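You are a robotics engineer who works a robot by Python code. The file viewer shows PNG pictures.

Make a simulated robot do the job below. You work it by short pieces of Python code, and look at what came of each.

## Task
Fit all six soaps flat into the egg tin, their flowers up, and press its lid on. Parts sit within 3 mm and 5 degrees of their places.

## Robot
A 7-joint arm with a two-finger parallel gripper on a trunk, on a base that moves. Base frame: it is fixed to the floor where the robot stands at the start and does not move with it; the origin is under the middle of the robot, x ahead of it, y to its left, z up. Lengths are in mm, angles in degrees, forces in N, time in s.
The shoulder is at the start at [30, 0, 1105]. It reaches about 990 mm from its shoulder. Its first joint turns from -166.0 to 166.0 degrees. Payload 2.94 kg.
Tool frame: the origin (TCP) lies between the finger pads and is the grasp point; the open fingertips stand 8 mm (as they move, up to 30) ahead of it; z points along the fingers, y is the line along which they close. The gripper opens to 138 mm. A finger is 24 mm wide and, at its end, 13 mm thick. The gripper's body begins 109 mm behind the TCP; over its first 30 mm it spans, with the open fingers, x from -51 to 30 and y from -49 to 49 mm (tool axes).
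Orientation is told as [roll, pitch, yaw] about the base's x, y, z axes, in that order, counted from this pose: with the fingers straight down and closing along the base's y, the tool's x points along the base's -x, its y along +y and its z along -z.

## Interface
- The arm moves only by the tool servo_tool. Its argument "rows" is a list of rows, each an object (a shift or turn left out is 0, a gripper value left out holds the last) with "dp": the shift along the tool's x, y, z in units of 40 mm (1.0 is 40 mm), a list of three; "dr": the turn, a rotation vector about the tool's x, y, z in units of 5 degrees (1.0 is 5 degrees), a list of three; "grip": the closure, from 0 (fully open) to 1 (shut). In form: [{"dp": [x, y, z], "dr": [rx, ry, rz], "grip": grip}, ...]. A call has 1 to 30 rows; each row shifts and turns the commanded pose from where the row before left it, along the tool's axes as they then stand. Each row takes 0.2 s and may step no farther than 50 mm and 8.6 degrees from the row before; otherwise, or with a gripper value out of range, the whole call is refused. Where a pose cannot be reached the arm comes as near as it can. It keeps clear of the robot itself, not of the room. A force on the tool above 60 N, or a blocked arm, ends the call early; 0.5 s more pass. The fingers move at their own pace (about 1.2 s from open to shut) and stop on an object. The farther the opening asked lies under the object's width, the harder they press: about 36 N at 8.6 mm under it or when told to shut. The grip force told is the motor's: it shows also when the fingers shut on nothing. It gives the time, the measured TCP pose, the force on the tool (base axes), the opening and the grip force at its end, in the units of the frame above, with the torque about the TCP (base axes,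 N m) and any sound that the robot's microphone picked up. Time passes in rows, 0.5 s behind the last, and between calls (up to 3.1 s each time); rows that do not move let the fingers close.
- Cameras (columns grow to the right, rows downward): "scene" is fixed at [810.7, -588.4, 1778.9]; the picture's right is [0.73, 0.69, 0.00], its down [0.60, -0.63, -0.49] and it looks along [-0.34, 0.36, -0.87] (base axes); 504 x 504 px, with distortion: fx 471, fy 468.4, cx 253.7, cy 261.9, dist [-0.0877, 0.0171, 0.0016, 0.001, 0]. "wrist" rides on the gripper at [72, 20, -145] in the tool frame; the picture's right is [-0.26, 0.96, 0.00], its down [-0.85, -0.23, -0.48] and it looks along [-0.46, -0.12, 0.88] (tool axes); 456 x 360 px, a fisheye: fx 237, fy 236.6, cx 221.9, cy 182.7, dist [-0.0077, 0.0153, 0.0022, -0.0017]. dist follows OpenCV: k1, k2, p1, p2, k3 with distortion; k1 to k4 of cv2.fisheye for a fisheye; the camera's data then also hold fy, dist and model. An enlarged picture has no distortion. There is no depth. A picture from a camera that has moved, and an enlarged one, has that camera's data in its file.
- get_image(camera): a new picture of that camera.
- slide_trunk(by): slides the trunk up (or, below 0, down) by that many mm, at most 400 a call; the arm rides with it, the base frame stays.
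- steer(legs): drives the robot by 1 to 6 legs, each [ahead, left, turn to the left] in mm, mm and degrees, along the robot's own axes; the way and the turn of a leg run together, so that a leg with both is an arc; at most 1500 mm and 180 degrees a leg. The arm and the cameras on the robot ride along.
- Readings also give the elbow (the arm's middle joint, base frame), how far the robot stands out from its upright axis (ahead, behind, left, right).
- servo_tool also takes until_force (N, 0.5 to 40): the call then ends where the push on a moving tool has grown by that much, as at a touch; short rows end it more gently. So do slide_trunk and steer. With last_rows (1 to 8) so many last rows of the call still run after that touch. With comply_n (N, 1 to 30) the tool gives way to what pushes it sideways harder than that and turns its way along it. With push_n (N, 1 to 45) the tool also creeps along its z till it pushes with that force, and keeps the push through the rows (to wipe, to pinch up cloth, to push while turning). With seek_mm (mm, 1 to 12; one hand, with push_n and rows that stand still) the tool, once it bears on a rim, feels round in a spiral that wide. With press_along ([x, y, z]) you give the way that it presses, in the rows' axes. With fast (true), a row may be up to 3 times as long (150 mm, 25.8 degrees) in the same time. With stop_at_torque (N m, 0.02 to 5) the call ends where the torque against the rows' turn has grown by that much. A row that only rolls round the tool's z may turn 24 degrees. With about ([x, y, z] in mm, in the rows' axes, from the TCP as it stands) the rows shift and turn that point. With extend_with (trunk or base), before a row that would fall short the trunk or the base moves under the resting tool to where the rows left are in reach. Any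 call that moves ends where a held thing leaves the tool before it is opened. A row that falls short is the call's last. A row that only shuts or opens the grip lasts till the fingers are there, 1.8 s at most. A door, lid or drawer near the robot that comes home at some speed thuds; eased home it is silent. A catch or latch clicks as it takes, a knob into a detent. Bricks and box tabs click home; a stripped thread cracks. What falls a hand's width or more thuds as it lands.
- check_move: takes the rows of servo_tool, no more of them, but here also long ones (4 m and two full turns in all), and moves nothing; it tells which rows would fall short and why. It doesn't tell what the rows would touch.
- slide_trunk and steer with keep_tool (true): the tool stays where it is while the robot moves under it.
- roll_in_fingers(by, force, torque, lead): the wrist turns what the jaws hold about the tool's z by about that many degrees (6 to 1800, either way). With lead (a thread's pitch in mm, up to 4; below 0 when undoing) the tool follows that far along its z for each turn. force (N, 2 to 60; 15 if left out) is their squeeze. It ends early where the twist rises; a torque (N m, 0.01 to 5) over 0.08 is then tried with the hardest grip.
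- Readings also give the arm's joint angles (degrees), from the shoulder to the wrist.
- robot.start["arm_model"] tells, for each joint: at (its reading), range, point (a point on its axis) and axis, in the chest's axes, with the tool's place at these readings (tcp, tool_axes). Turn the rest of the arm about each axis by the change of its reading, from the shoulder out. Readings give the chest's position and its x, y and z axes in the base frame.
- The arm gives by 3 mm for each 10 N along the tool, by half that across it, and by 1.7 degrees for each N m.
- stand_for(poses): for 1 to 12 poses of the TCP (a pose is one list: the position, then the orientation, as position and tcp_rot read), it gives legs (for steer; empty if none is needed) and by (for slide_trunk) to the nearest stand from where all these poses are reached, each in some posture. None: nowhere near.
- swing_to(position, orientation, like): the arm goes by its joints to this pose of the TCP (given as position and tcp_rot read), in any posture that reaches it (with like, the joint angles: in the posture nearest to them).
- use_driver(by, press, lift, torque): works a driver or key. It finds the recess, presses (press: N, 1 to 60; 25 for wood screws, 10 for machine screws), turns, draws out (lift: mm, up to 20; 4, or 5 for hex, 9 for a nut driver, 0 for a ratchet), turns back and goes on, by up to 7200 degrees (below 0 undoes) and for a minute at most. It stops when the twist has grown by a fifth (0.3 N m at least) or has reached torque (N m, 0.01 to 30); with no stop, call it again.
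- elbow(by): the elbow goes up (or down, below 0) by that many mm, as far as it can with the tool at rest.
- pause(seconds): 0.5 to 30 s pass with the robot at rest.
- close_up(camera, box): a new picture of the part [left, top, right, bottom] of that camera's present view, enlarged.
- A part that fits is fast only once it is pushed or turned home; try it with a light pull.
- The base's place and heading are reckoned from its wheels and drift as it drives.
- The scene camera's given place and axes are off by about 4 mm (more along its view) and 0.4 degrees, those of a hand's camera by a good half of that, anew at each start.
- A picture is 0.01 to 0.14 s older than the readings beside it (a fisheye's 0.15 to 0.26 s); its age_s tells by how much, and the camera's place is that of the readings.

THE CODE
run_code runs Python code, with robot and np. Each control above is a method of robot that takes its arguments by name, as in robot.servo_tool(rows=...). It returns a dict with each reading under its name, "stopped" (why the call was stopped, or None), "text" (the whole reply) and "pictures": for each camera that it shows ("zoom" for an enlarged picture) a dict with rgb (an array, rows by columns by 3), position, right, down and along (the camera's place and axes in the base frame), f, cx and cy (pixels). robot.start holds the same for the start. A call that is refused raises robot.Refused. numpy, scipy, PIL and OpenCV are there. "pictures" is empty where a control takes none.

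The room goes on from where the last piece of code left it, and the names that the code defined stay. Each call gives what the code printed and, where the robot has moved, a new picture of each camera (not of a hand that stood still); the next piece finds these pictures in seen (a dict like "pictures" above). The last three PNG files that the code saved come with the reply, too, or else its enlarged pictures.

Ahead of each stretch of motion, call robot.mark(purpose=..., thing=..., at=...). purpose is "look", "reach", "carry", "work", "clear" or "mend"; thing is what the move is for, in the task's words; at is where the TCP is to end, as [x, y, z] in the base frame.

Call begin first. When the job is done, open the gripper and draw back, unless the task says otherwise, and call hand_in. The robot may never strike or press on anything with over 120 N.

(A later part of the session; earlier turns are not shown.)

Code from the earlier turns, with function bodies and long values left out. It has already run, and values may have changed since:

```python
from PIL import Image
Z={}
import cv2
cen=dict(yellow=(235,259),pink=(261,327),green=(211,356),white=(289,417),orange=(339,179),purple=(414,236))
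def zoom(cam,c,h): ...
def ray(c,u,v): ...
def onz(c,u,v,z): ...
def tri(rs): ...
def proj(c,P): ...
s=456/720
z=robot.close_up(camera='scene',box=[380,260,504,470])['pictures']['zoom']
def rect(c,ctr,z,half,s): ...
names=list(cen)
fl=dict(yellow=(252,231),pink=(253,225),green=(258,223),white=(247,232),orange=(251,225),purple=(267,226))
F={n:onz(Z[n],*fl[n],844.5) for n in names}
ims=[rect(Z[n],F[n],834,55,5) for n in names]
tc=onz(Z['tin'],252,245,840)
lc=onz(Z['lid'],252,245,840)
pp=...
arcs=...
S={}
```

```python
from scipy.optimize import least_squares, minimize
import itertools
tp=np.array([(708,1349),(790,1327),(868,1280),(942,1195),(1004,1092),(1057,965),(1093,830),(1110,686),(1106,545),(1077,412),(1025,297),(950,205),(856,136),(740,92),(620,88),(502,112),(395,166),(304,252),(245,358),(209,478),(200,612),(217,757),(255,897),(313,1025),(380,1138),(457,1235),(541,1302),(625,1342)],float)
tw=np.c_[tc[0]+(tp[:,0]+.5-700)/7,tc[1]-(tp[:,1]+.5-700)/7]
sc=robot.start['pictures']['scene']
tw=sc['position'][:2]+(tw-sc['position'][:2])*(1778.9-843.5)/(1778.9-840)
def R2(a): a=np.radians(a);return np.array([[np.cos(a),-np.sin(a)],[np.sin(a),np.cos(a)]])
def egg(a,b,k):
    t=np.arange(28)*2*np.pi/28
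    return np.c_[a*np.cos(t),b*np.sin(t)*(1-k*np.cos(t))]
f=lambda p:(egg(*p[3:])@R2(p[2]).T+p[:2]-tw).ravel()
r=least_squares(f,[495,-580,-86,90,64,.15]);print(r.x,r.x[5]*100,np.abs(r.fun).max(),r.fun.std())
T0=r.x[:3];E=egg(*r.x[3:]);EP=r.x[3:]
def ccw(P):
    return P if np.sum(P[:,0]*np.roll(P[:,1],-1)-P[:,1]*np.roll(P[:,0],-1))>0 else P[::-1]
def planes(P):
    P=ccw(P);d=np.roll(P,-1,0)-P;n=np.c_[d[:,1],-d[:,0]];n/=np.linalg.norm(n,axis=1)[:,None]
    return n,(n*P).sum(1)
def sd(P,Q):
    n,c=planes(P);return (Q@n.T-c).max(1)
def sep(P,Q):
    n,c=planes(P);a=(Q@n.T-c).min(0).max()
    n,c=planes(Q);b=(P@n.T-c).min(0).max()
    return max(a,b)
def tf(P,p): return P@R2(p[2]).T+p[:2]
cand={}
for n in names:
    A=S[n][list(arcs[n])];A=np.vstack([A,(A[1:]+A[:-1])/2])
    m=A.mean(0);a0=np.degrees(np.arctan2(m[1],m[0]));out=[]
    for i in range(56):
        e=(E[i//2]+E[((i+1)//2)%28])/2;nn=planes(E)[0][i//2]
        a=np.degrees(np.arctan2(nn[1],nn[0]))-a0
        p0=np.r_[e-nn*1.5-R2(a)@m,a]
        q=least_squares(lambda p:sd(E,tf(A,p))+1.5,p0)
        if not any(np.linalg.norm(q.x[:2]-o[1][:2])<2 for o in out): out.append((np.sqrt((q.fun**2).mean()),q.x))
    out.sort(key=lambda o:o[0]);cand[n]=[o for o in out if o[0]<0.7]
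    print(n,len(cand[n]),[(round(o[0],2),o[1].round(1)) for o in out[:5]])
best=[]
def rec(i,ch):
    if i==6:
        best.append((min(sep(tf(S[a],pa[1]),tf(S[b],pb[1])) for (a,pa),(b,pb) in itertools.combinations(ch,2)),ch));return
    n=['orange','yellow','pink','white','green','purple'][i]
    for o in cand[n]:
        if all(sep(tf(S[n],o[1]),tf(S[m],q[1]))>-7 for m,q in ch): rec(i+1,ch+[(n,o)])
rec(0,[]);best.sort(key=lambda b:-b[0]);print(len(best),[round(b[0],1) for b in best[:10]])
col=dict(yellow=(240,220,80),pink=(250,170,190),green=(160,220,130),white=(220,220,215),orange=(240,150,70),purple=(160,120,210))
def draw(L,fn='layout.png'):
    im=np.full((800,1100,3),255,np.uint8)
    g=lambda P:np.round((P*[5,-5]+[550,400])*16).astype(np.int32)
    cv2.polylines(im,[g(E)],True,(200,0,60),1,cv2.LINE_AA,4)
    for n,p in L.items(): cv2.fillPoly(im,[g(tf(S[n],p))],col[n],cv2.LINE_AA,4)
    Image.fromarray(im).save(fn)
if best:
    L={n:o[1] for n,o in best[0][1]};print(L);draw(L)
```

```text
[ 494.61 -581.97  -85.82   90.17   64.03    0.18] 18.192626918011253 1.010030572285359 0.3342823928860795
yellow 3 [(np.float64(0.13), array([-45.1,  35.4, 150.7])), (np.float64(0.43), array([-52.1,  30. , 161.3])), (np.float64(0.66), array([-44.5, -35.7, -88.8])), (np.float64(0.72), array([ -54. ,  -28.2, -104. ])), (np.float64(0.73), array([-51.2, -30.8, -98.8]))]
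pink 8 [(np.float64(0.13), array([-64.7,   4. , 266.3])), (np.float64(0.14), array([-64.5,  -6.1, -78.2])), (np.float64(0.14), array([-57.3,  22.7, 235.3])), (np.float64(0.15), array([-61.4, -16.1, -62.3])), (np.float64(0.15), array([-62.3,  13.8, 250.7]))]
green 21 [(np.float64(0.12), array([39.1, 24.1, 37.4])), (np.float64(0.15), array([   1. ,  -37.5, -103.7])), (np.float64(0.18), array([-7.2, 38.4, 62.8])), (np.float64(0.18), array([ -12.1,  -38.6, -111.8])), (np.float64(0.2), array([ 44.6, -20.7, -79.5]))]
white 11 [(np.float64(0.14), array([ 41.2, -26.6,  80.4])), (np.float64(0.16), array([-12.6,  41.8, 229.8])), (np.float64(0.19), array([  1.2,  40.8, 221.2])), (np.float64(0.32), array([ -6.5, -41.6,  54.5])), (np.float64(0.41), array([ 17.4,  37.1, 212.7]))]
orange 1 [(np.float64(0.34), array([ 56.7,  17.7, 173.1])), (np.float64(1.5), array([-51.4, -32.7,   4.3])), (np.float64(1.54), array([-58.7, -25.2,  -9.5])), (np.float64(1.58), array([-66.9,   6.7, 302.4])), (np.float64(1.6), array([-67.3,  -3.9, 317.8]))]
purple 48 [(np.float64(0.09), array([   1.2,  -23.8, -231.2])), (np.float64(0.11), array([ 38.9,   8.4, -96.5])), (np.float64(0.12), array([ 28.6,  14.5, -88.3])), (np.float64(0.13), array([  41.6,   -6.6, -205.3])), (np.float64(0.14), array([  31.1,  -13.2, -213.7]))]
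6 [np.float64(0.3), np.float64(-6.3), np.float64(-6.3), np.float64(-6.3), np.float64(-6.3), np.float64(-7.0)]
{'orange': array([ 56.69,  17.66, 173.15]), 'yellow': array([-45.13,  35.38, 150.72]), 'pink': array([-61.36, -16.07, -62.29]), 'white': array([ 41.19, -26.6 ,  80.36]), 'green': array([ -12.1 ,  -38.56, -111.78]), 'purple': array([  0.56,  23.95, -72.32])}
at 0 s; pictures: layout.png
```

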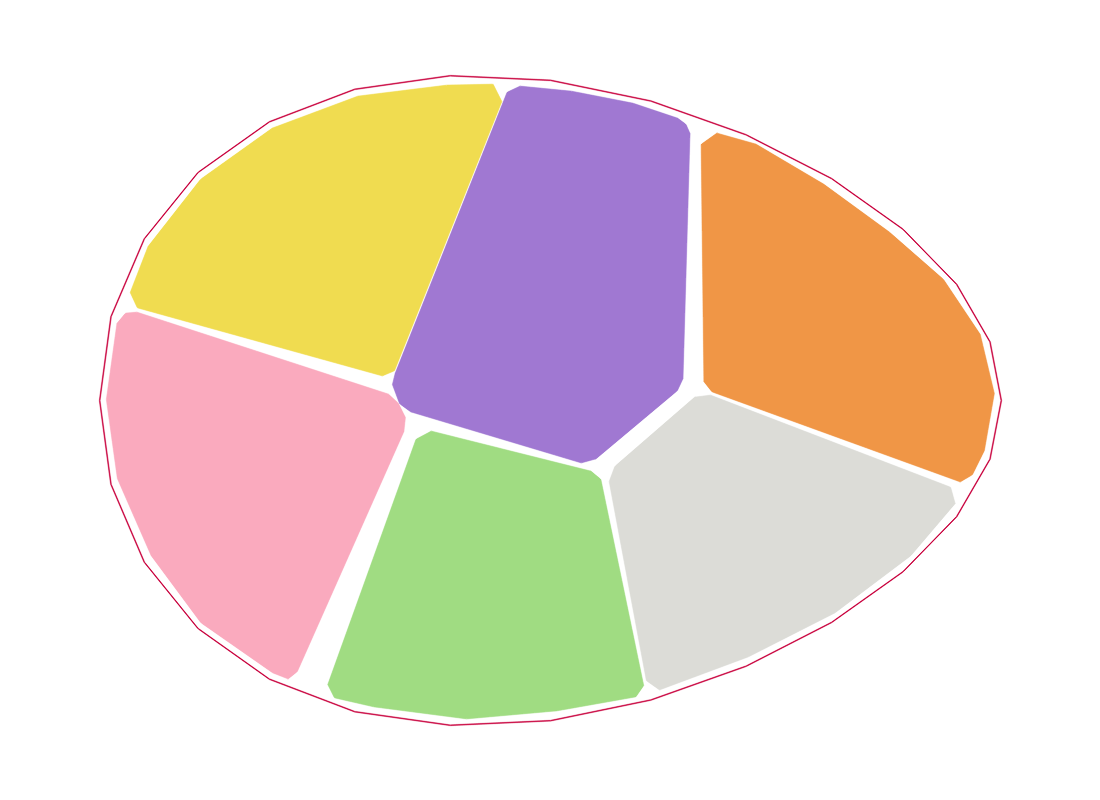

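```python
def gaps(L):
    g={}
    for n in L: g[n,'wall']=-sd(E,tf(S[n],L[n])).max()
    for a,b in itertools.combinations(L,2): g[a,b]=sep(tf(S[a],L[a]),tf(S[b],L[b]))
    return g
def dense(P,step=2):
    o=[]
    for a,b in zip(P,np.roll(P,-1,0)):
        k=max(1,int(round(np.linalg.norm(b-a)/step)));o+= [a+(b-a)*i/k for i in range(k)]
    return np.array(o)
def optlayout(L,free,s=0.5):
    D={n:dense(S[n],3) for n in L}
    def f(x):
        M=dict(L);M.update({n:x[3*i:3*i+3] for i,n in enumerate(free)})
        W={n:tf(D[n],M[n]) for n in M};P={n:tf(S[n],M[n]) for n in M}
        o=[-sd(E,W[n]) for n in free]
        for a in M:
            for b in M:
                if a!=b and (a in free or b in free): o.append(sd(P[a],W[b])+0.35*s)
        return np.exp(-np.clip(np.concatenate(o)-2,-5,20)/s)
    r=least_squares(f,np.concatenate([L[n] for n in free]))
    M=dict(L);M.update({n:r.x[3*i:3*i+3] for i,n in enumerate(free)});return M
L=optlayout(L,names);print(L);print({k:round(v,2) for k,v in gaps(L).items() if v<6});draw(L)
print('table edge',onz(sc,319,139,819),onz(sc,0,455,819),onz(sc,482,235,819))
print('perfume', onz(sc,302,357,900),onz(sc,298,372,830),onz(sc,328,376,890),onz(sc,348,357,850),onz(sc,385,190,900),onz(sc,380,210,822))
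poses=[[*F[n][:2],865,0,0,0] for n in names]+[[*F[n][:2],960,0,0,0] for n in ['white','purple']]+[[520,-640,870,0,0,0],[520,-640,960,0,0,0],[636,-80,880,0,0,0]]
print(robot.stand_for(poses=[[float(v) for v in p] for p in poses])['text'])
ZF={}
for n in names:
    c=proj(sc,F[n])[0];ZF[n]=zoom('scene',np.round(c),21)
ims=[rect(ZF[n],F[n],841,16,16) for n in names]
Image.fromarray(np.vstack([np.hstack(ims[:3]),np.hstack(ims[3:])])).save('fl_r.png')
```

```text
{'orange': array([ 56.51,  17.03, 172.58]), 'yellow': array([-45.2 ,  34.85, 151.05]), 'pink': array([-60.74, -16.6 , -60.74]), 'white': array([ 39.72, -27.26,  80.05]), 'green': array([ -14.18,  -38.18, -113.64]), 'purple': array([  1.98,  23.39, -71.64])}
{('orange', 'wall'): np.float64(1.12), ('yellow', 'wall'): np.float64(1.64), ('pink', 'wall'): np.float64(1.37), ('white', 'wall'): np.float64(1.52), ('green', 'wall'): np.float64(1.36), ('purple', 'wall'): np.float64(1.43), ('orange', 'white'): np.float64(1.37), ('orange', 'purple'): np.float64(1.49), ('yellow', 'pink'): np.float64(1.56), ('yellow', 'purple'): np.float64(1.66), ('pink', 'green'): np.float64(1.49), ('pink', 'purple'): np.float64(1.06), ('white', 'green'): np.float64(1.62), ('white', 'purple'): np.float64(1.61), ('green', 'purple'): np.float64(1.86)}
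table edge [298.12 215.8  819.  ] [ 376.47 -854.36  819.  ] [793.79 248.99 819.  ]
perfume [ 682.49 -317.71  900.  ] [ 687.25 -326.11  830.  ] [ 742.18 -309.23  890.  ] [ 743.85 -237.85  850.  ] [559.5  128.86 900.  ] [565.27 131.06 822.  ]
legs: [[225.0, -225.0, 0.0]]
by: -200.0
at 0 s; pictures: scene, wrist, layout.png, fl_r.png
```

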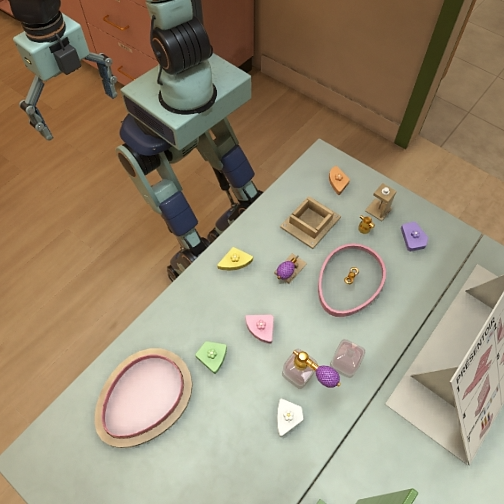

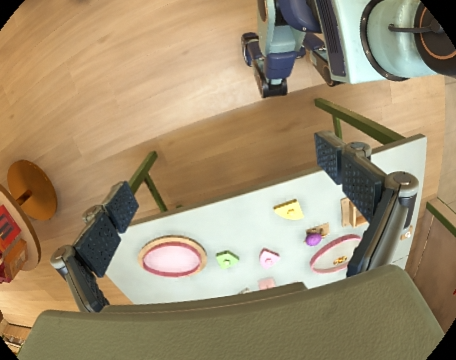

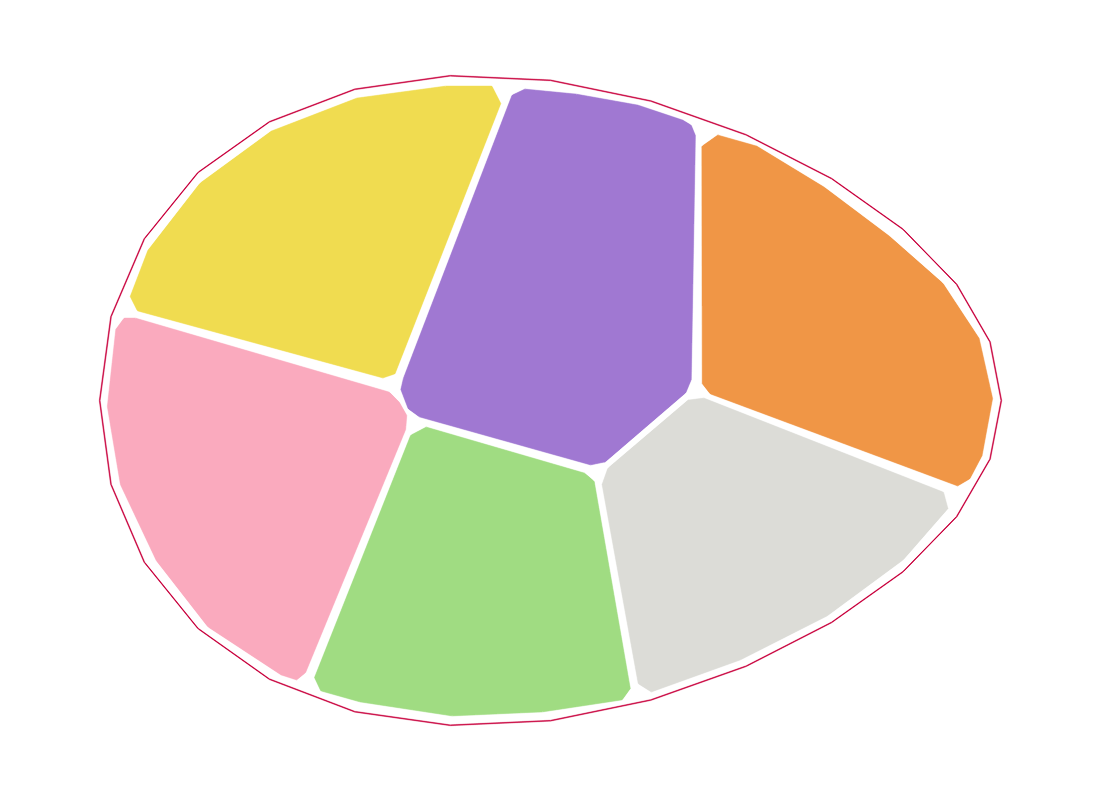

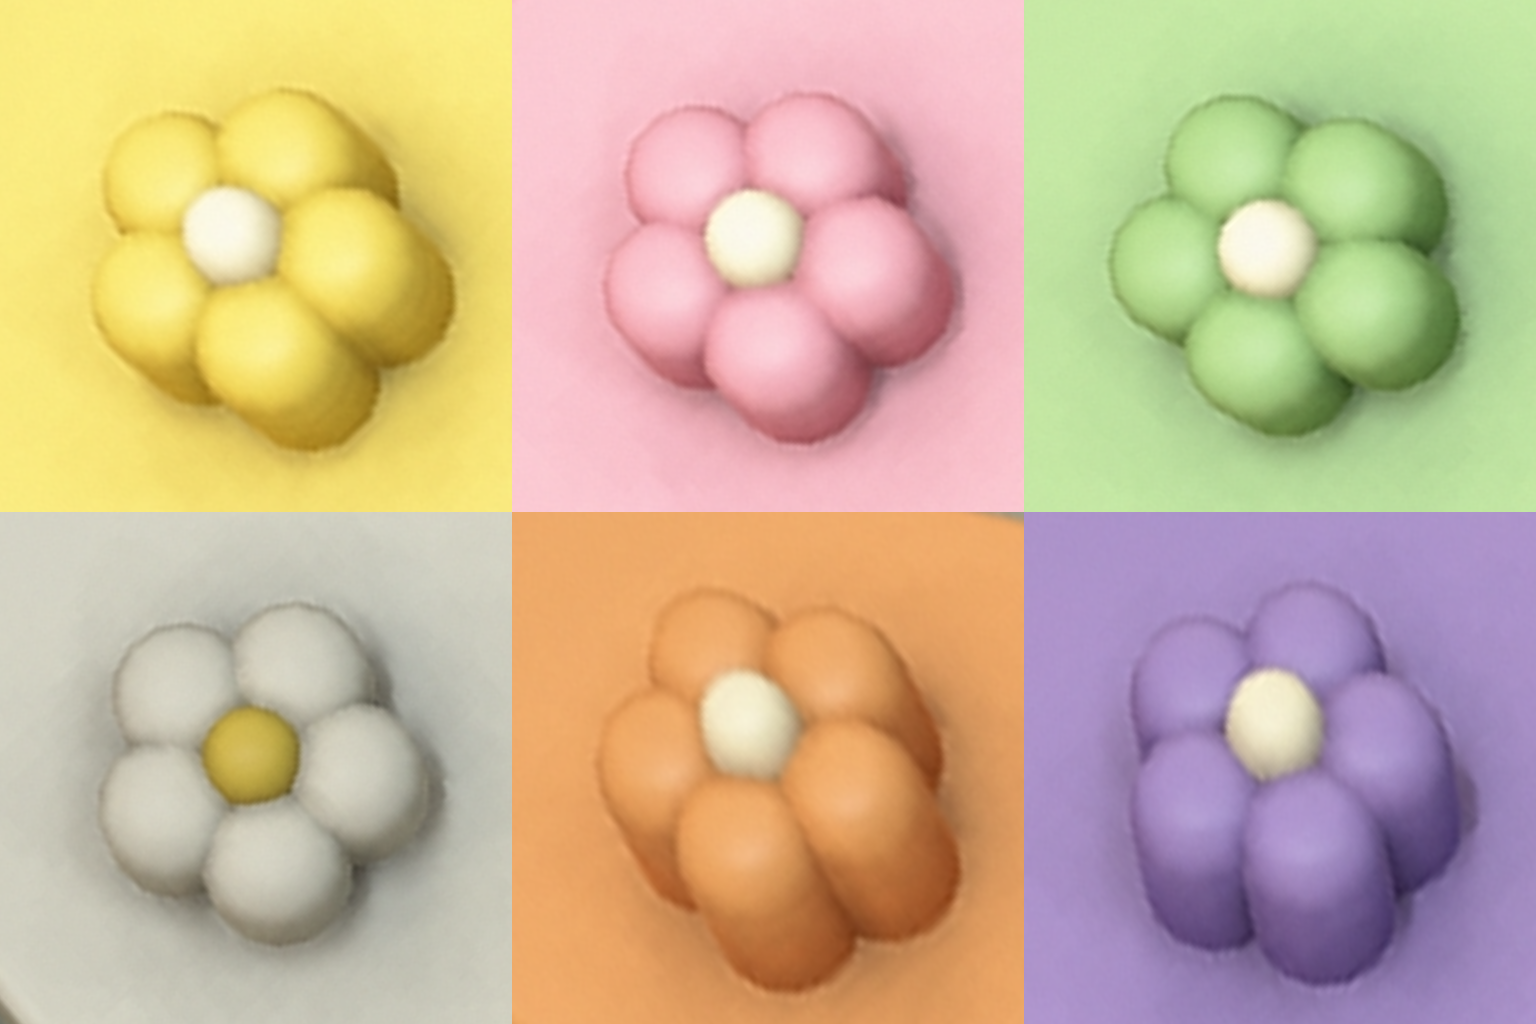

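```python
from scipy.spatial.transform import Rotation as Rot
AM=robot.start['arm_model']
def fk(q,full=False):
    R=np.eye(3);t=np.zeros(3);pts=[]
    for i in range(7):
        a=np.array(AM['axis'][i]);a=a/np.linalg.norm(a);p=np.array(AM['point'][i])
        pts.append(R@p+t)
        Ri=Rot.from_rotvec(a*np.radians(q[i]-AM['at'][i])).as_matrix()
        t=t+R@(p-Ri@p);R=R@Ri
    out=R@np.array(AM['tcp'])+t,R@np.array(AM['tool_axes']).T
    return out+(np.array(pts),) if full else out
for e in [2,10,20,30,40,50,60]:
    pts=fk([0,0,0,e,0,0,0],True)[2];print(e,np.linalg.norm(pts[5]-pts[1]))
Z['r1']=robot.close_up(camera='scene',box=[90,50,330,290])['pictures']['zoom']
Z['r2']=robot.close_up(camera='wrist',box=[220,0,400,160])['pictures']['zoom']
Image.fromarray(Z['r1']['rgb']).resize((1008,1008),Image.LANCZOS).save('r1.png')
print(Z['r2']['rgb'].shape)
Image.fromarray(Z['r2']['rgb']).resize((912,912),Image.LANCZOS).save('r2.png')
w0=robot.start['pictures']['wrist']
print('table feet',onz(w0,317,101,20),onz(w0,154,153,20),'robot foot',onz(w0,274,97,10))
```

```text
2 711.0940339767669
10 713.2664649507045
20 711.0966571947962
30 703.5160379475742
40 690.5823352306218
50 672.3940455530554
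60 649.089690181993
(456, 456, 3)
table feet [337.45 176.83  20.  ] [ 402.98 -820.1    20.  ] robot foot [267.95 -66.25  10.  ]
at 0 s; pictures: r1.png, r2.png
```

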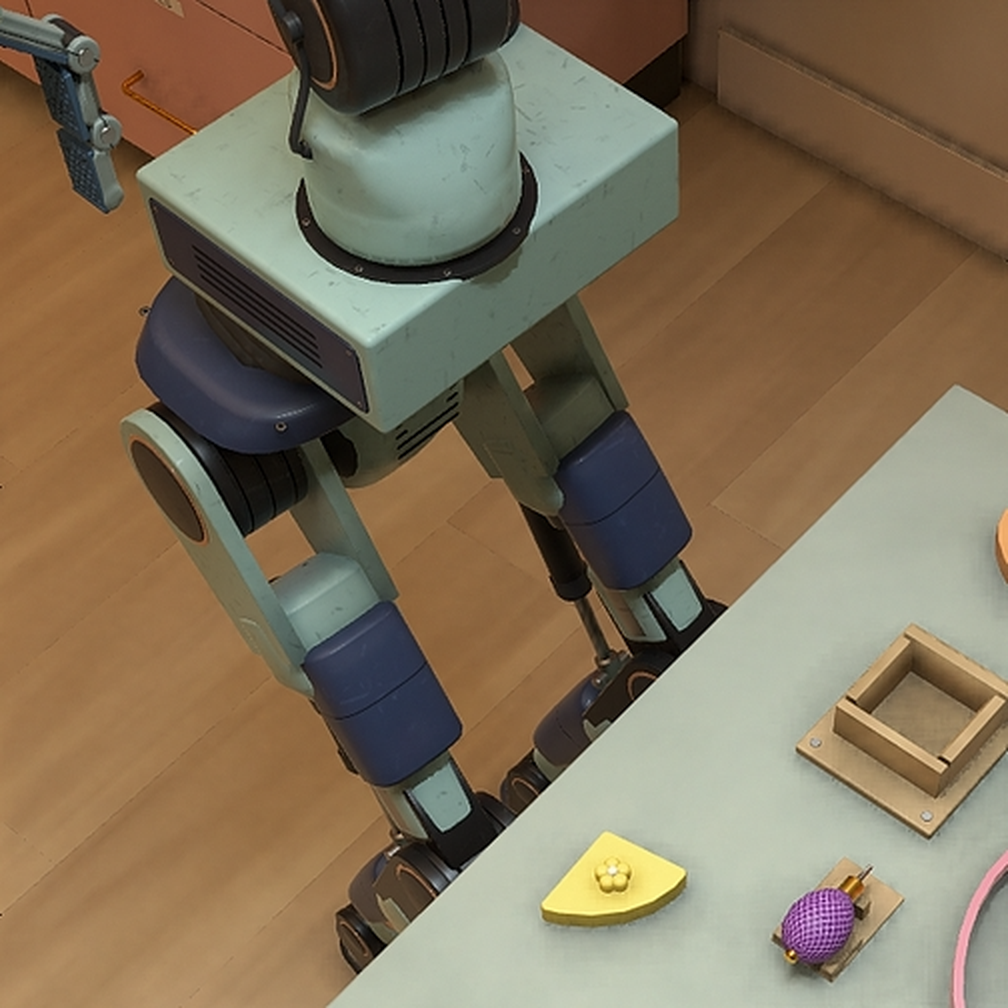

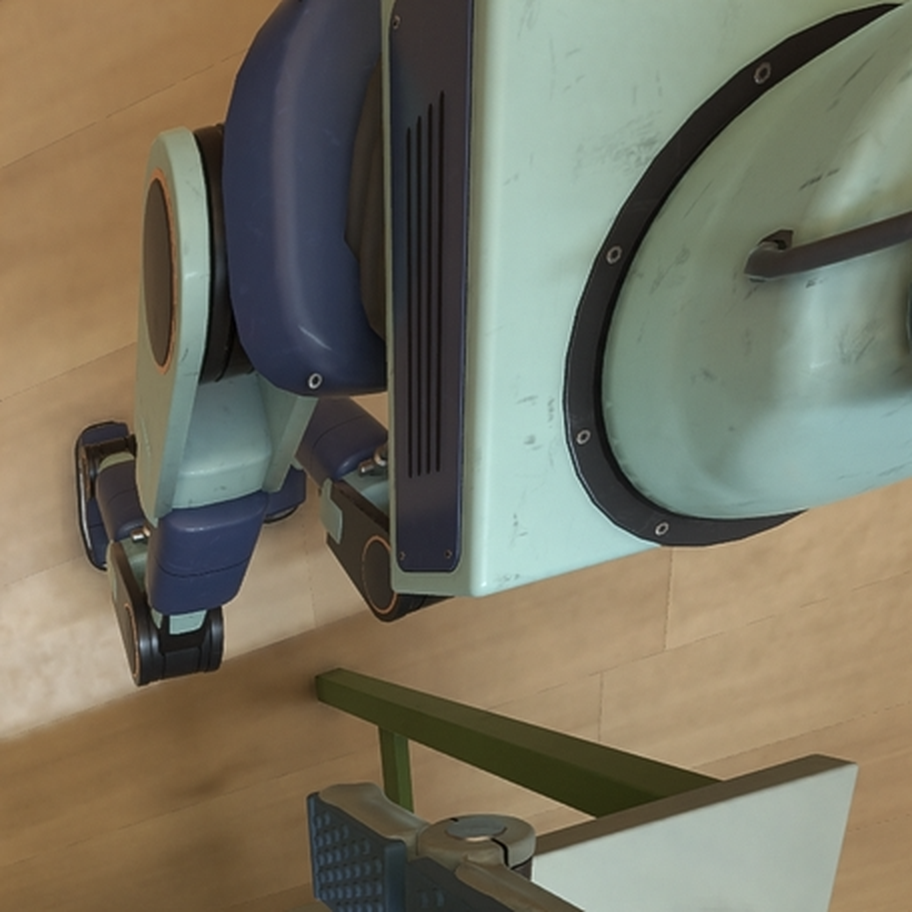

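```python
R0=np.diag([-1.,1,-1])
def Rof(rpy): return Rot.from_euler('xyz',rpy,degrees=True).as_matrix()@R0
def show(r):
    print({k:r.get(k) for k in ['stopped','time','position','tcp_rot','force','wrist_torque','finger_gap','finger_force','joint angles','chest position','robot x, y, heading']})
    ex=[l for l in r['text'].split('\n') if l.split(':')[0] not in robot.start]
    if ex: print(ex)
robot.mark(purpose='reach',thing='green soap',at=[173,-536,1163])
last=robot.steer(legs=[[70,-220,0]]);show(last)
```

```text
{'stopped': None, 'time': 3.4, 'position': [171.4, -538.0, 1163.9], 'tcp_rot': [0.0, 0.0, -0.2], 'force': [0.1, -0.3, -0.5], 'wrist_torque': [0.01, -0.03, 0.02], 'finger_gap': 137.8, 'finger_force': 0.1, 'joint angles': [0.7, -23.4, -57.2, 110.1, -19.6, 83.5, -53.3], 'chest position': [67.1, -222.7, 1106.6], 'robot x, y, heading': [65.0, -217.9, -0.3]}
at 3 s; pictures: scene, wrist
```

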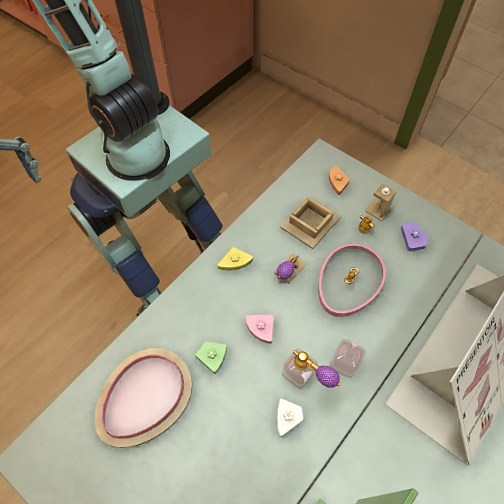

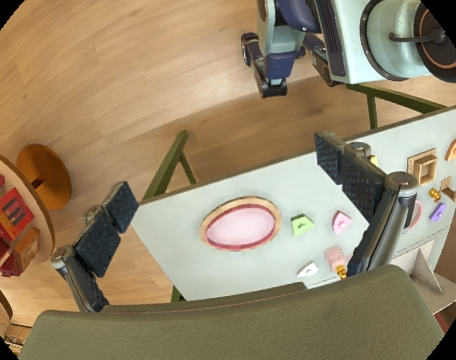

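```python
def cur(): return np.array(last['position'],float),Rof(last['tcp_rot'])
def rows_from(poses,p,R,grips=None):
    rows=[]
    for i,(q,Q) in enumerate(poses):
        row=dict(dp=[float(v) for v in R.T@(q-p)/40],dr=[float(v) for v in Rot.from_matrix(R.T@Q).as_rotvec(degrees=True)/5])
        if grips is not None and grips[i] is not None: row['grip']=float(grips[i])
        rows.append(row);p,R=q,Q
    return rows
def smooth(wps,v=42,w=8.0,cut=40):
    # wps: [x,y,z,roll,pitch,yaw]; corners rounded; eased at both ends
    W=[np.array(a,float) for a in wps];pts=[W[0]]
    for a,b,c in zip(W,W[1:],W[2:]):
        la,lc=np.linalg.norm((a-b)[:3]),np.linalg.norm((c-b)[:3])
        A=b+(a-b)*min(.5,cut/la);C=b+(c-b)*min(.5,cut/lc)
        pts+=[(1-t)**2*A+2*t*(1-t)*b+t*t*C for t in np.linspace(0,1,12)]
    pts=np.array(pts+[W[-1]]);d=np.diff(pts,axis=0)
    s=np.r_[0,np.cumsum(np.maximum(np.linalg.norm(d[:,:3],axis=1)/v,np.linalg.norm(d[:,3:],axis=1)/w)+1e-9)]
    n=1
    while True:
        k=np.array([min(1,.4*(i+1),.35*(n-i)) for i in range(n)])
        if k.sum()>=s[-1]: break
        n+=1
    u=np.cumsum(k)/k.sum()*s[-1]
    return np.array([np.interp(u,s,pts[:,j]) for j in range(6)]).T
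YAW=[0.]
def here():
    r=list(last['tcp_rot']);r[2]+=360*round((YAW[0]-r[2])/360);return np.r_[last['position'],r]
def plan(wps,grip=None,start=None,**k):
    h=here() if start is None else np.array(start,float)
    P=smooth([h]+[[a[0],a[1],a[2],0,0,a[3]] if len(a)==4 else a for a in wps],**k)
    return rows_from([(a[:3],Rof(a[3:])) for a in P],h[:3],Rof(h[3:]),[grip]*len(P)),P
LOG=[]
def run(rows,**k):
    global last
    for i in range(0,len(rows),30):
        last=robot.servo_tool(rows=rows[i:i+30],**k);LOG.append({a:b for a,b in last.items() if a!='pictures'})
        if last['stopped']: break
    show(last);return last
def go(wps,grip=None,v=42,w=8.0,cut=40,**k):
    rows,P=plan(wps,grip,v=v,w=w,cut=cut);print(len(rows),'rows to',P[-1]);YAW[0]=P[-1][5];return run(rows,**k)
def cz(cam,P,half,view=None):
    c=view or robot.get_image(camera=cam)['pictures'][cam]
    P=np.array(P,float);a=np.linspace(0,2*np.pi,16)
    uv=proj(c,P+half*np.c_[np.cos(a),np.sin(a),0*a])
    H,W=c['rgb'].shape[:2]
    lo=np.clip(np.floor(uv.min(0)),0,[W,H]);hi=np.clip(np.ceil(uv.max(0)),0,[W,H])
    z=robot.close_up(camera=cam,box=[int(lo[0]),int(lo[1]),int(hi[0]),int(hi[1])])['pictures']['zoom']
    z['tcp']=here();z['cam']=cam;return z
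V={}
V['a']={n:cz('wrist',F[n],70) for n in ['green','pink','white','purple']}
Image.fromarray(np.hstack([v['rgb'] for v in V['a'].values()])).save('a.png')
DY={n:(L[n][2]+T0[2]+180)%360-180 for n in names};print(DY)
yg=40.2-DY['green']
rows,P=plan([[500,-440,1010,yg*.92],[533,-421,930,yg]],grip=.72)
print(len(rows),robot.check_move(rows=rows)['text'])
```

```text
{'yellow': np.float64(65.23078474197331), 'pink': np.float64(-146.56318156629374), 'green': np.float64(160.5357480723983), 'white': np.float64(-5.767084799227206), 'orange': np.float64(86.75410555755661), 'purple': np.float64(-157.4605514310681)}
18 every row is in reach
at 3 s; pictures: scene, wrist, a.png
```

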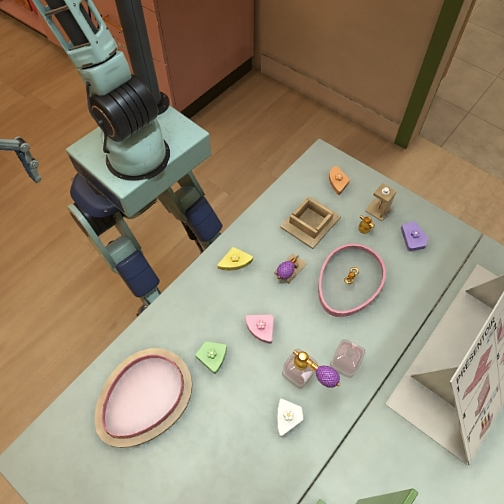

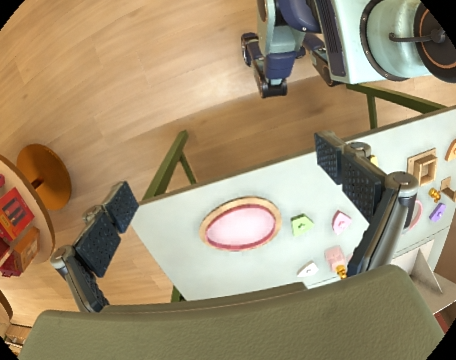

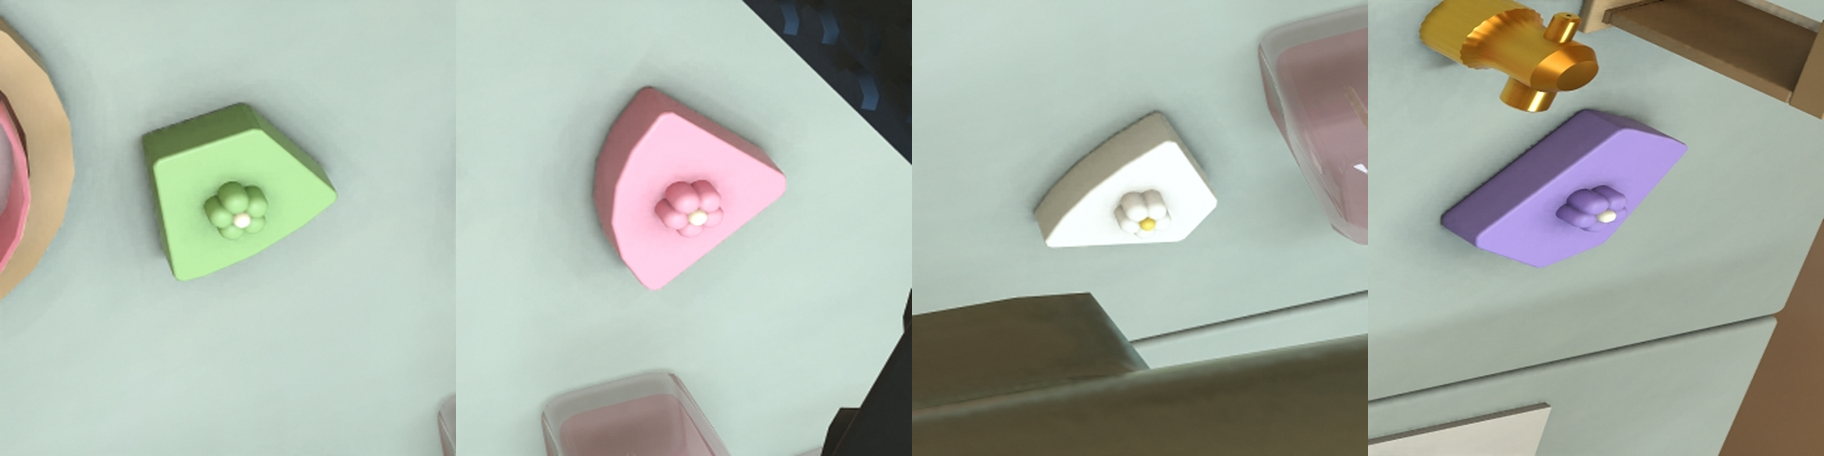

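```python
V['s']={n:dict(Z[n],cam='scene') for n in names}
for i,c in enumerate([(125,418),(163,378),(130,380),(160,412)]): V['s']['tin%d'%i]=dict(zoom('scene',c,32),cam='scene')
V['s']['tin']=dict(Z['tin'],cam='scene');V['s']['lid']=dict(Z['lid'],cam='scene')
robot.mark(purpose='reach',thing='green soap',at=[533,-421,930])
go([[500,-440,1010,yg*.92],[533,-421,930,yg]],grip=.72)
def shots(key,items):
    w=robot.get_image(camera='wrist')['pictures']['wrist'];V[key]={}
    for n,(P,h) in items.items():
        try: V[key][n]=cz('wrist',P,h,w)
        except Exception as e: print(n,'failed',e)
    V[key]['full']=dict(w,tcp=here(),cam='wrist')
    ims=[v['rgb'] for k,v in V[key].items() if k!='full']
    Image.fromarray(np.hstack(ims)).save('shots.png')
TC=np.r_[T0[:2],843]
shots('b',dict(green=(F['green'],60),tin=(TC,100),pink=(F['pink'],60),white=(F['white'],60)))
```

```text
18 rows to [ 533.   -421.    930.      0.      0.   -120.34]
{'stopped': None, 'time': 7.5, 'position': [532.8, -420.8, 930.5], 'tcp_rot': [0.0, 0.0, -120.0], 'force': [-0.5, 0.0, 0.4], 'wrist_torque': [-0.02, 0.0, -0.02], 'finger_gap': 38.7, 'finger_force': 0.1, 'joint angles': [-5.0, 32.5, -38.1, 104.5, 25.1, 51.8, 75.3], 'chest position': [67.2, -223.0, 1106.9], 'robot x, y, heading': [65.0, -218.2, -0.3]}
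["joints allow a turn about the tool's z of: [120.0, -320.0]"]
at 7 s; pictures: scene, wrist, shots.png
```

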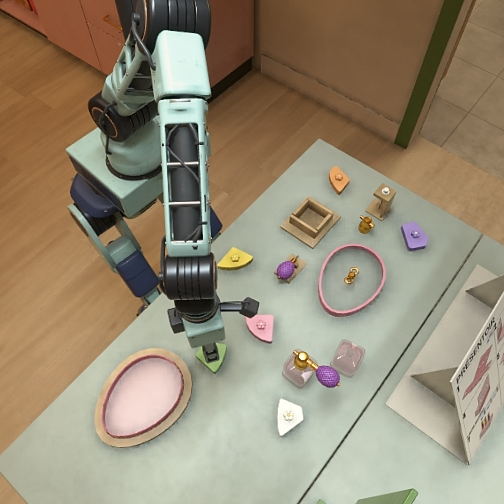

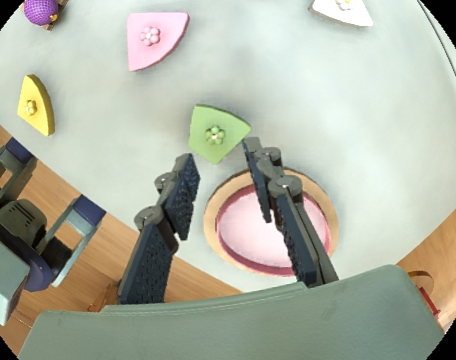

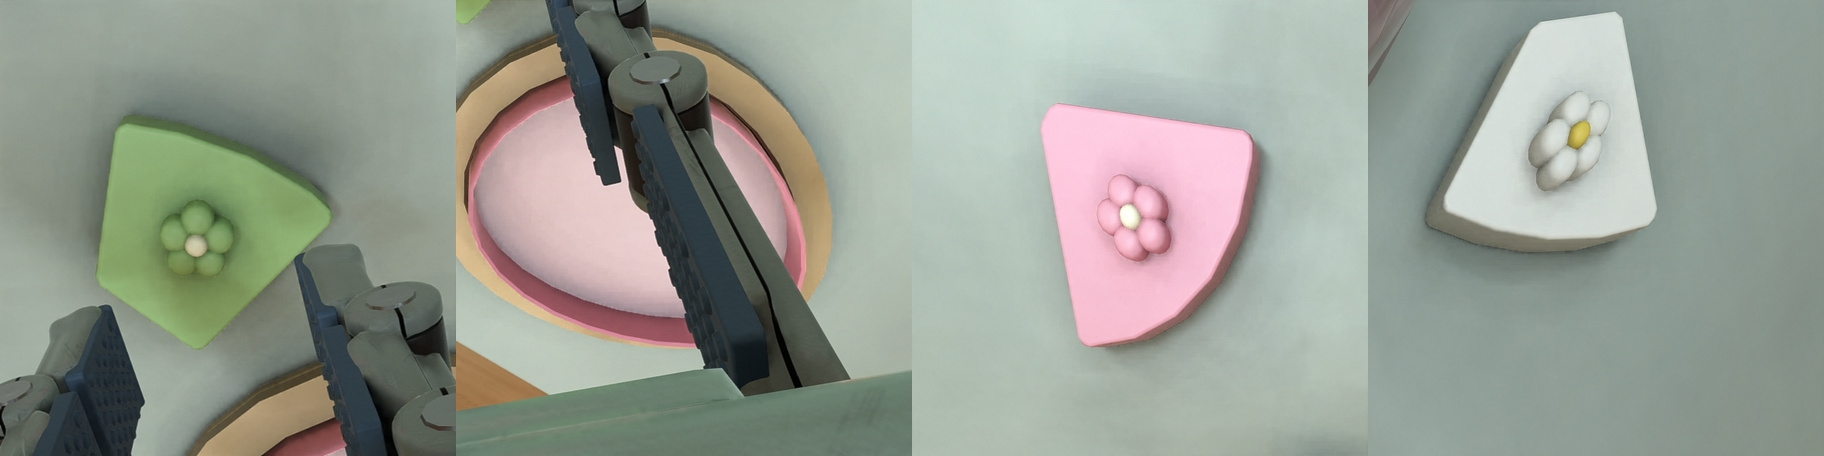

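```python
V['b']['yellow']=cz('wrist',F['yellow'],60)
V['b']['tips']=dict(robot.close_up(camera='wrist',box=[160,115,280,235])['pictures']['zoom'],tcp=here(),cam='wrist')
def bead(c,P,n):
    # rectify onto a plane facing the camera, find the round bead
    o=np.array(c['position']);d=P-o;d/=np.linalg.norm(d);u=np.cross(d,[0,1,0.01]);u/=np.linalg.norm(u);v=np.cross(d,u)
    s=10;h=13;g=(np.arange(2*h*s+1)-h*s)/s;X,Y=np.meshgrid(g,g)
    uv=proj(c,P+X.reshape(-1,1)*u+Y.reshape(-1,1)*v).reshape(len(g),len(g),2).astype(np.float32)
    im=cv2.remap(c['rgb'],uv[...,0],uv[...,1],cv2.INTER_CUBIC);f=im.astype(np.float32)
    ch={'white':f[...,0]-f[...,2],'pink':f[...,1],'purple':f[...,1]}.get(n,f[...,2])
    gx=cv2.Sobel(cv2.GaussianBlur(ch,(0,0),1.5),cv2.CV_32F,1,0);gy=cv2.Sobel(cv2.GaussianBlur(ch,(0,0),1.5),cv2.CV_32F,0,1)
    m=np.sqrt(np.hypot(gx,gy))+1;gx/=m;gy/=m
    k=np.arange(-40,41);KX,KY=np.meshgrid(k,k);rr=np.hypot(KX,KY)+1e-6;ring=np.exp(-((rr-29.5)/1.5)**2)
    sc_=cv2.filter2D(gx,-1,(-ring*KX/rr).astype(np.float32))+cv2.filter2D(gy,-1,(-ring*KY/rr).astype(np.float32))
    i,j=np.unravel_index(sc_.argmax(),sc_.shape)
    im=im.copy();cv2.circle(im,(int(j),int(i)),30,(255,0,0),1)
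    return proj(c,P+g[j]*u+g[i]*v)[0],im
V['0']=dict(green=dict(Z['w1']),yellow=dict(Z['w2']),pink=dict(Z['w2']))
for c in V['0'].values(): c.update(cam='wrist',tcp=np.r_[robot.start['position'],robot.start['tcp_rot']])
OB={};ims=[]
for k in V:
    for n in names:
        if n in V[k]:
            OB[k,n],im=bead(V[k][n],F[n],n);ims.append(im)
while len(ims)%6: ims.append(ims[0]*0)
Image.fromarray(np.vstack([np.hstack(ims[i:i+6]) for i in range(0,len(ims),6)])).save('beads.png')
for n in names:
    ks=[k for k in V if (k,n) in OB]
    if len(ks)>1: print(n,ks,tri([ray(V[k][n],*OB[k,n]) for k in ks]))
    ks=[k for k in 'ab' if (k,n) in OB]
    if len(ks)>1: print('   ',ks,tri([ray(V[k][n],*OB[k,n]) for k in ks]))
Image.fromarray(V['b']['tips']['rgb']).resize((1368,1368),Image.LANCZOS).save('tips.png')
c=V['b']['tips'];p,R=cur();print(R.T@(c['position']-p),c['f'],c['cx'],c['cy'])
```

```text
yellow ['s', 'b', '0'] (array([ 406.11, -220.15,  846.88]), [5.37, 5.06, 1.22])
pink ['a', 's', 'b', '0'] (array([ 562.5 , -299.02,  840.97]), [4.14, 4.75, 5.78, 3.11])
    ['a', 'b'] (array([ 561.9 , -299.05,  843.77]), [4.81, 4.81])
green ['a', 's', 'b', '0'] (array([ 531.45, -417.98,  839.56]), [3.64, 3.46, 4.36, 4.01])
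    ['a', 'b'] (array([ 529.88, -418.21,  840.2 ]), [3.8, 3.8])
white ['a', 's', 'b'] (array([ 732.79, -402.49,  842.62]), [1.63, 4.48, 2.95])
    ['a', 'b'] (array([ 734.38, -400.25,  841.9 ]), [0.6, 0.6])
purple ['a', 's'] (array([671.78, 124.68, 842.89]), [3.89, 3.89])
[  71.7    20.38 -145.8 ] 855.8 235.3 258.2
at 7 s; pictures: beads.png, tips.png
```

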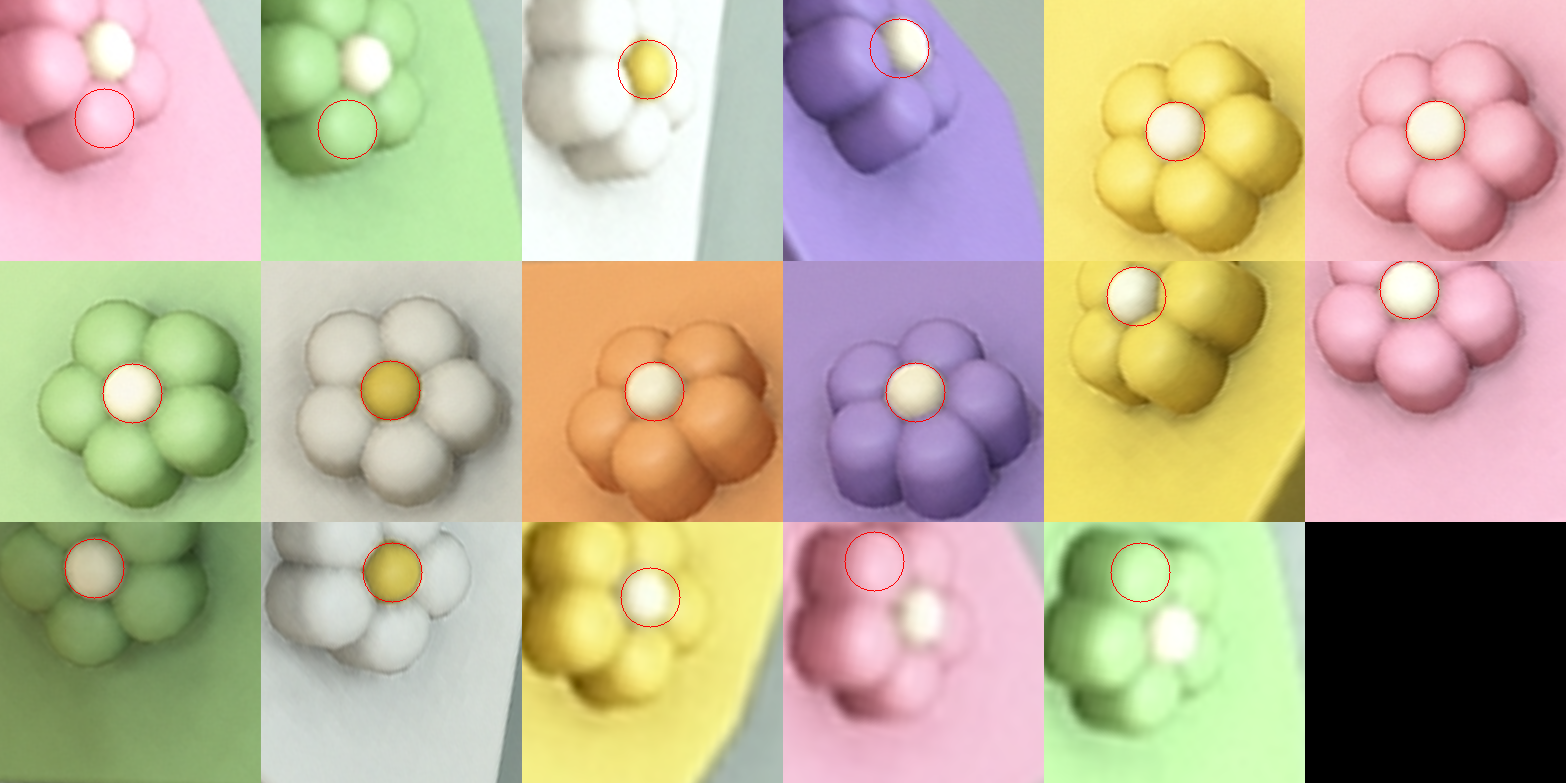

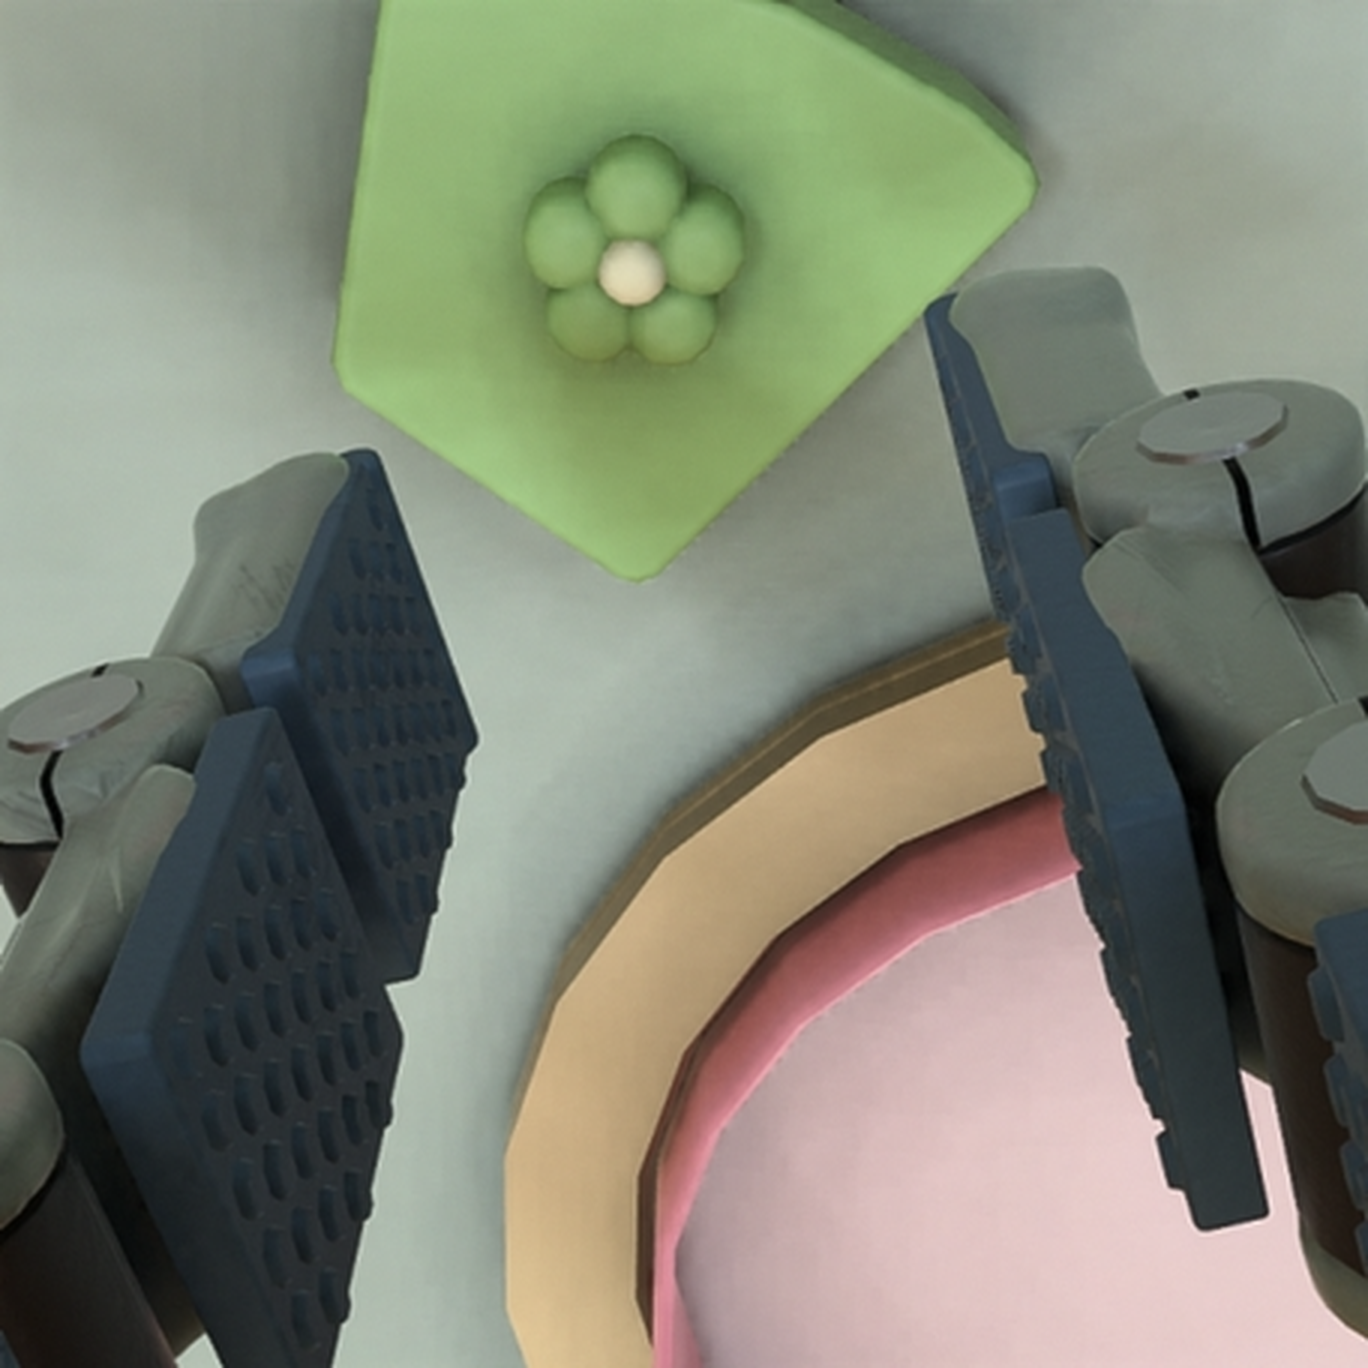

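```python
def beadman(k,n,j,i):
    c=V[k][n];P=F[n];o=np.array(c['position']);d=P-o;d/=np.linalg.norm(d);u=np.cross(d,[0,1,0.01]);u/=np.linalg.norm(u);v=np.cross(d,u)
    OB[k,n]=proj(c,P+(j%261-130)/10*u+(i%261-130)/10*v)[0]
beadman('a','pink',106,51);beadman('a','green',363,64);beadman('a','white',642,69);beadman('0','pink',916,617);beadman('0','green',1171,634)
for n in names:
    ks=[k for k in V if (k,n) in OB]
    if len(ks)>1: print(n,ks,tri([ray(V[k][n],*OB[k,n]) for k in ks]))
    ks=[k for k in 'ab' if (k,n) in OB]
    if len(ks)>1: print('   ',ks,tri([ray(V[k][n],*OB[k,n]) for k in ks]))
r=robot.get_image(camera='wrist');print(r['text'],r.keys())
for k,c in list(V['b'].items())+[('last',last['pictures'].get('wrist',c))]:
    print(k,c['position'],np.array(c['right'])*100,np.array(c['along'])*100)
def CM(c):
    M=np.array([c['right'],c['down'],c['along']]).T;u,s,vt=np.linalg.svd(M);return u@vt
for k in '0ab':
    c=V[k]['green'];R=Rof(c['tcp'][3:]);print(k,R.T@(c['position']-c['tcp'][:3]),(R.T@CM(c)).T.ravel()*100)
c=V['b']['tips'];p,R=cur()
for (u,v),y in [((378,452),-19.35),((479,742),-19.35),((924,312),19.35),((297,657),-19.35),((420,978),-19.35)]:
    o,d=ray(c,(u+.5)/3-.5,(v+.5)/3-.5);o=np.array([72,20,-145.]);d=R.T@d
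    print(o+d*(y-o[1])/d[1], o+d*((12 if v<700 else -12)-o[0])/d[0])
```

```text
yellow ['s', 'b', '0'] (array([ 406.11, -220.15,  846.88]), [5.37, 5.06, 1.22])
pink ['a', 's', 'b', '0'] (array([ 562.09, -299.67,  845.06]), [2.71, 5.53, 5.0, 2.17])
    ['a', 'b'] (array([ 561.42, -295.61,  843.92]), [1.47, 1.47])
green ['a', 's', 'b', '0'] (array([ 531.41, -417.88,  843.53]), [2.4, 4.53, 4.37, 2.87])
    ['a', 'b'] (array([ 529.93, -414.79,  843.83]), [0.97, 0.97])
white ['a', 's', 'b'] (array([ 732.82, -402.47,  842.18]), [1.58, 4.44, 2.93])
    ['a', 'b'] (array([ 734.82, -400.24,  841.06]), [0.46, 0.46])
purple ['a', 's'] (array([671.78, 124.68, 842.89]), [3.89, 3.89])
taken dict_keys(['stopped', 'text', 'taken', 'pictures'])
green [ 586.3 -368.9 1076.3] [ 70.37 -71.05  -0.34] [-33.88 -33.13 -88.06]
tin [ 586.3 -368.9 1076.3] [ 70.37 -71.05  -0.34] [-33.88 -33.13 -88.06]
pink [ 586.3 -368.9 1076.3] [ 70.37 -71.05  -0.34] [-33.88 -33.13 -88.06]
white [ 586.3 -368.9 1076.3] [ 70.37 -71.05  -0.34] [-33.88 -33.13 -88.06]
full [ 586.3 -368.9 1076.3] [ 70.37 -71.05  -0.34] [-33.88 -33.13 -88.06]
yellow [ 586.3 -368.9 1076.3] [ 70.37 -71.05  -0.34] [-33.88 -33.13 -88.06]
tips [ 586.3 -368.9 1076.3] [ 70.37 -71.05  -0.34] [-33.88 -33.13 -88.06]
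last [ 586.3 -368.9 1076.3] [ 70.37 -71.05  -0.34] [-33.88 -33.13 -88.06]
0 [  71.53   18.28 -145.1 ] [-26.13  96.53   0.07 -84.89 -22.94 -47.61 -45.94 -12.5   87.94]
a [  72.46   18.35 -144.9 ] [-25.99  96.56  -0.01 -84.96 -22.87 -47.52 -45.89 -12.34  87.99]
b [  71.7    20.38 -145.8 ] [-26.35  96.47   0.34 -84.99 -23.04 -47.39 -45.63 -12.78  88.06]
[ 16.16 -19.35  21.38] [ 12.   -22.28  33.78]
[ -6.9  -19.35  20.82] [-12.   -21.89  31.54]
[25.83 19.35 -7.74] [12.   19.16 33.35]
[ 17.58 -19.35 -14.1 ] [ 12.   -23.38  -0.68]
[ -4.59 -19.35 -14.28] [-12.   -23.15  -1.64]
at 7 s; pictures: none, as the robot has not moved
```

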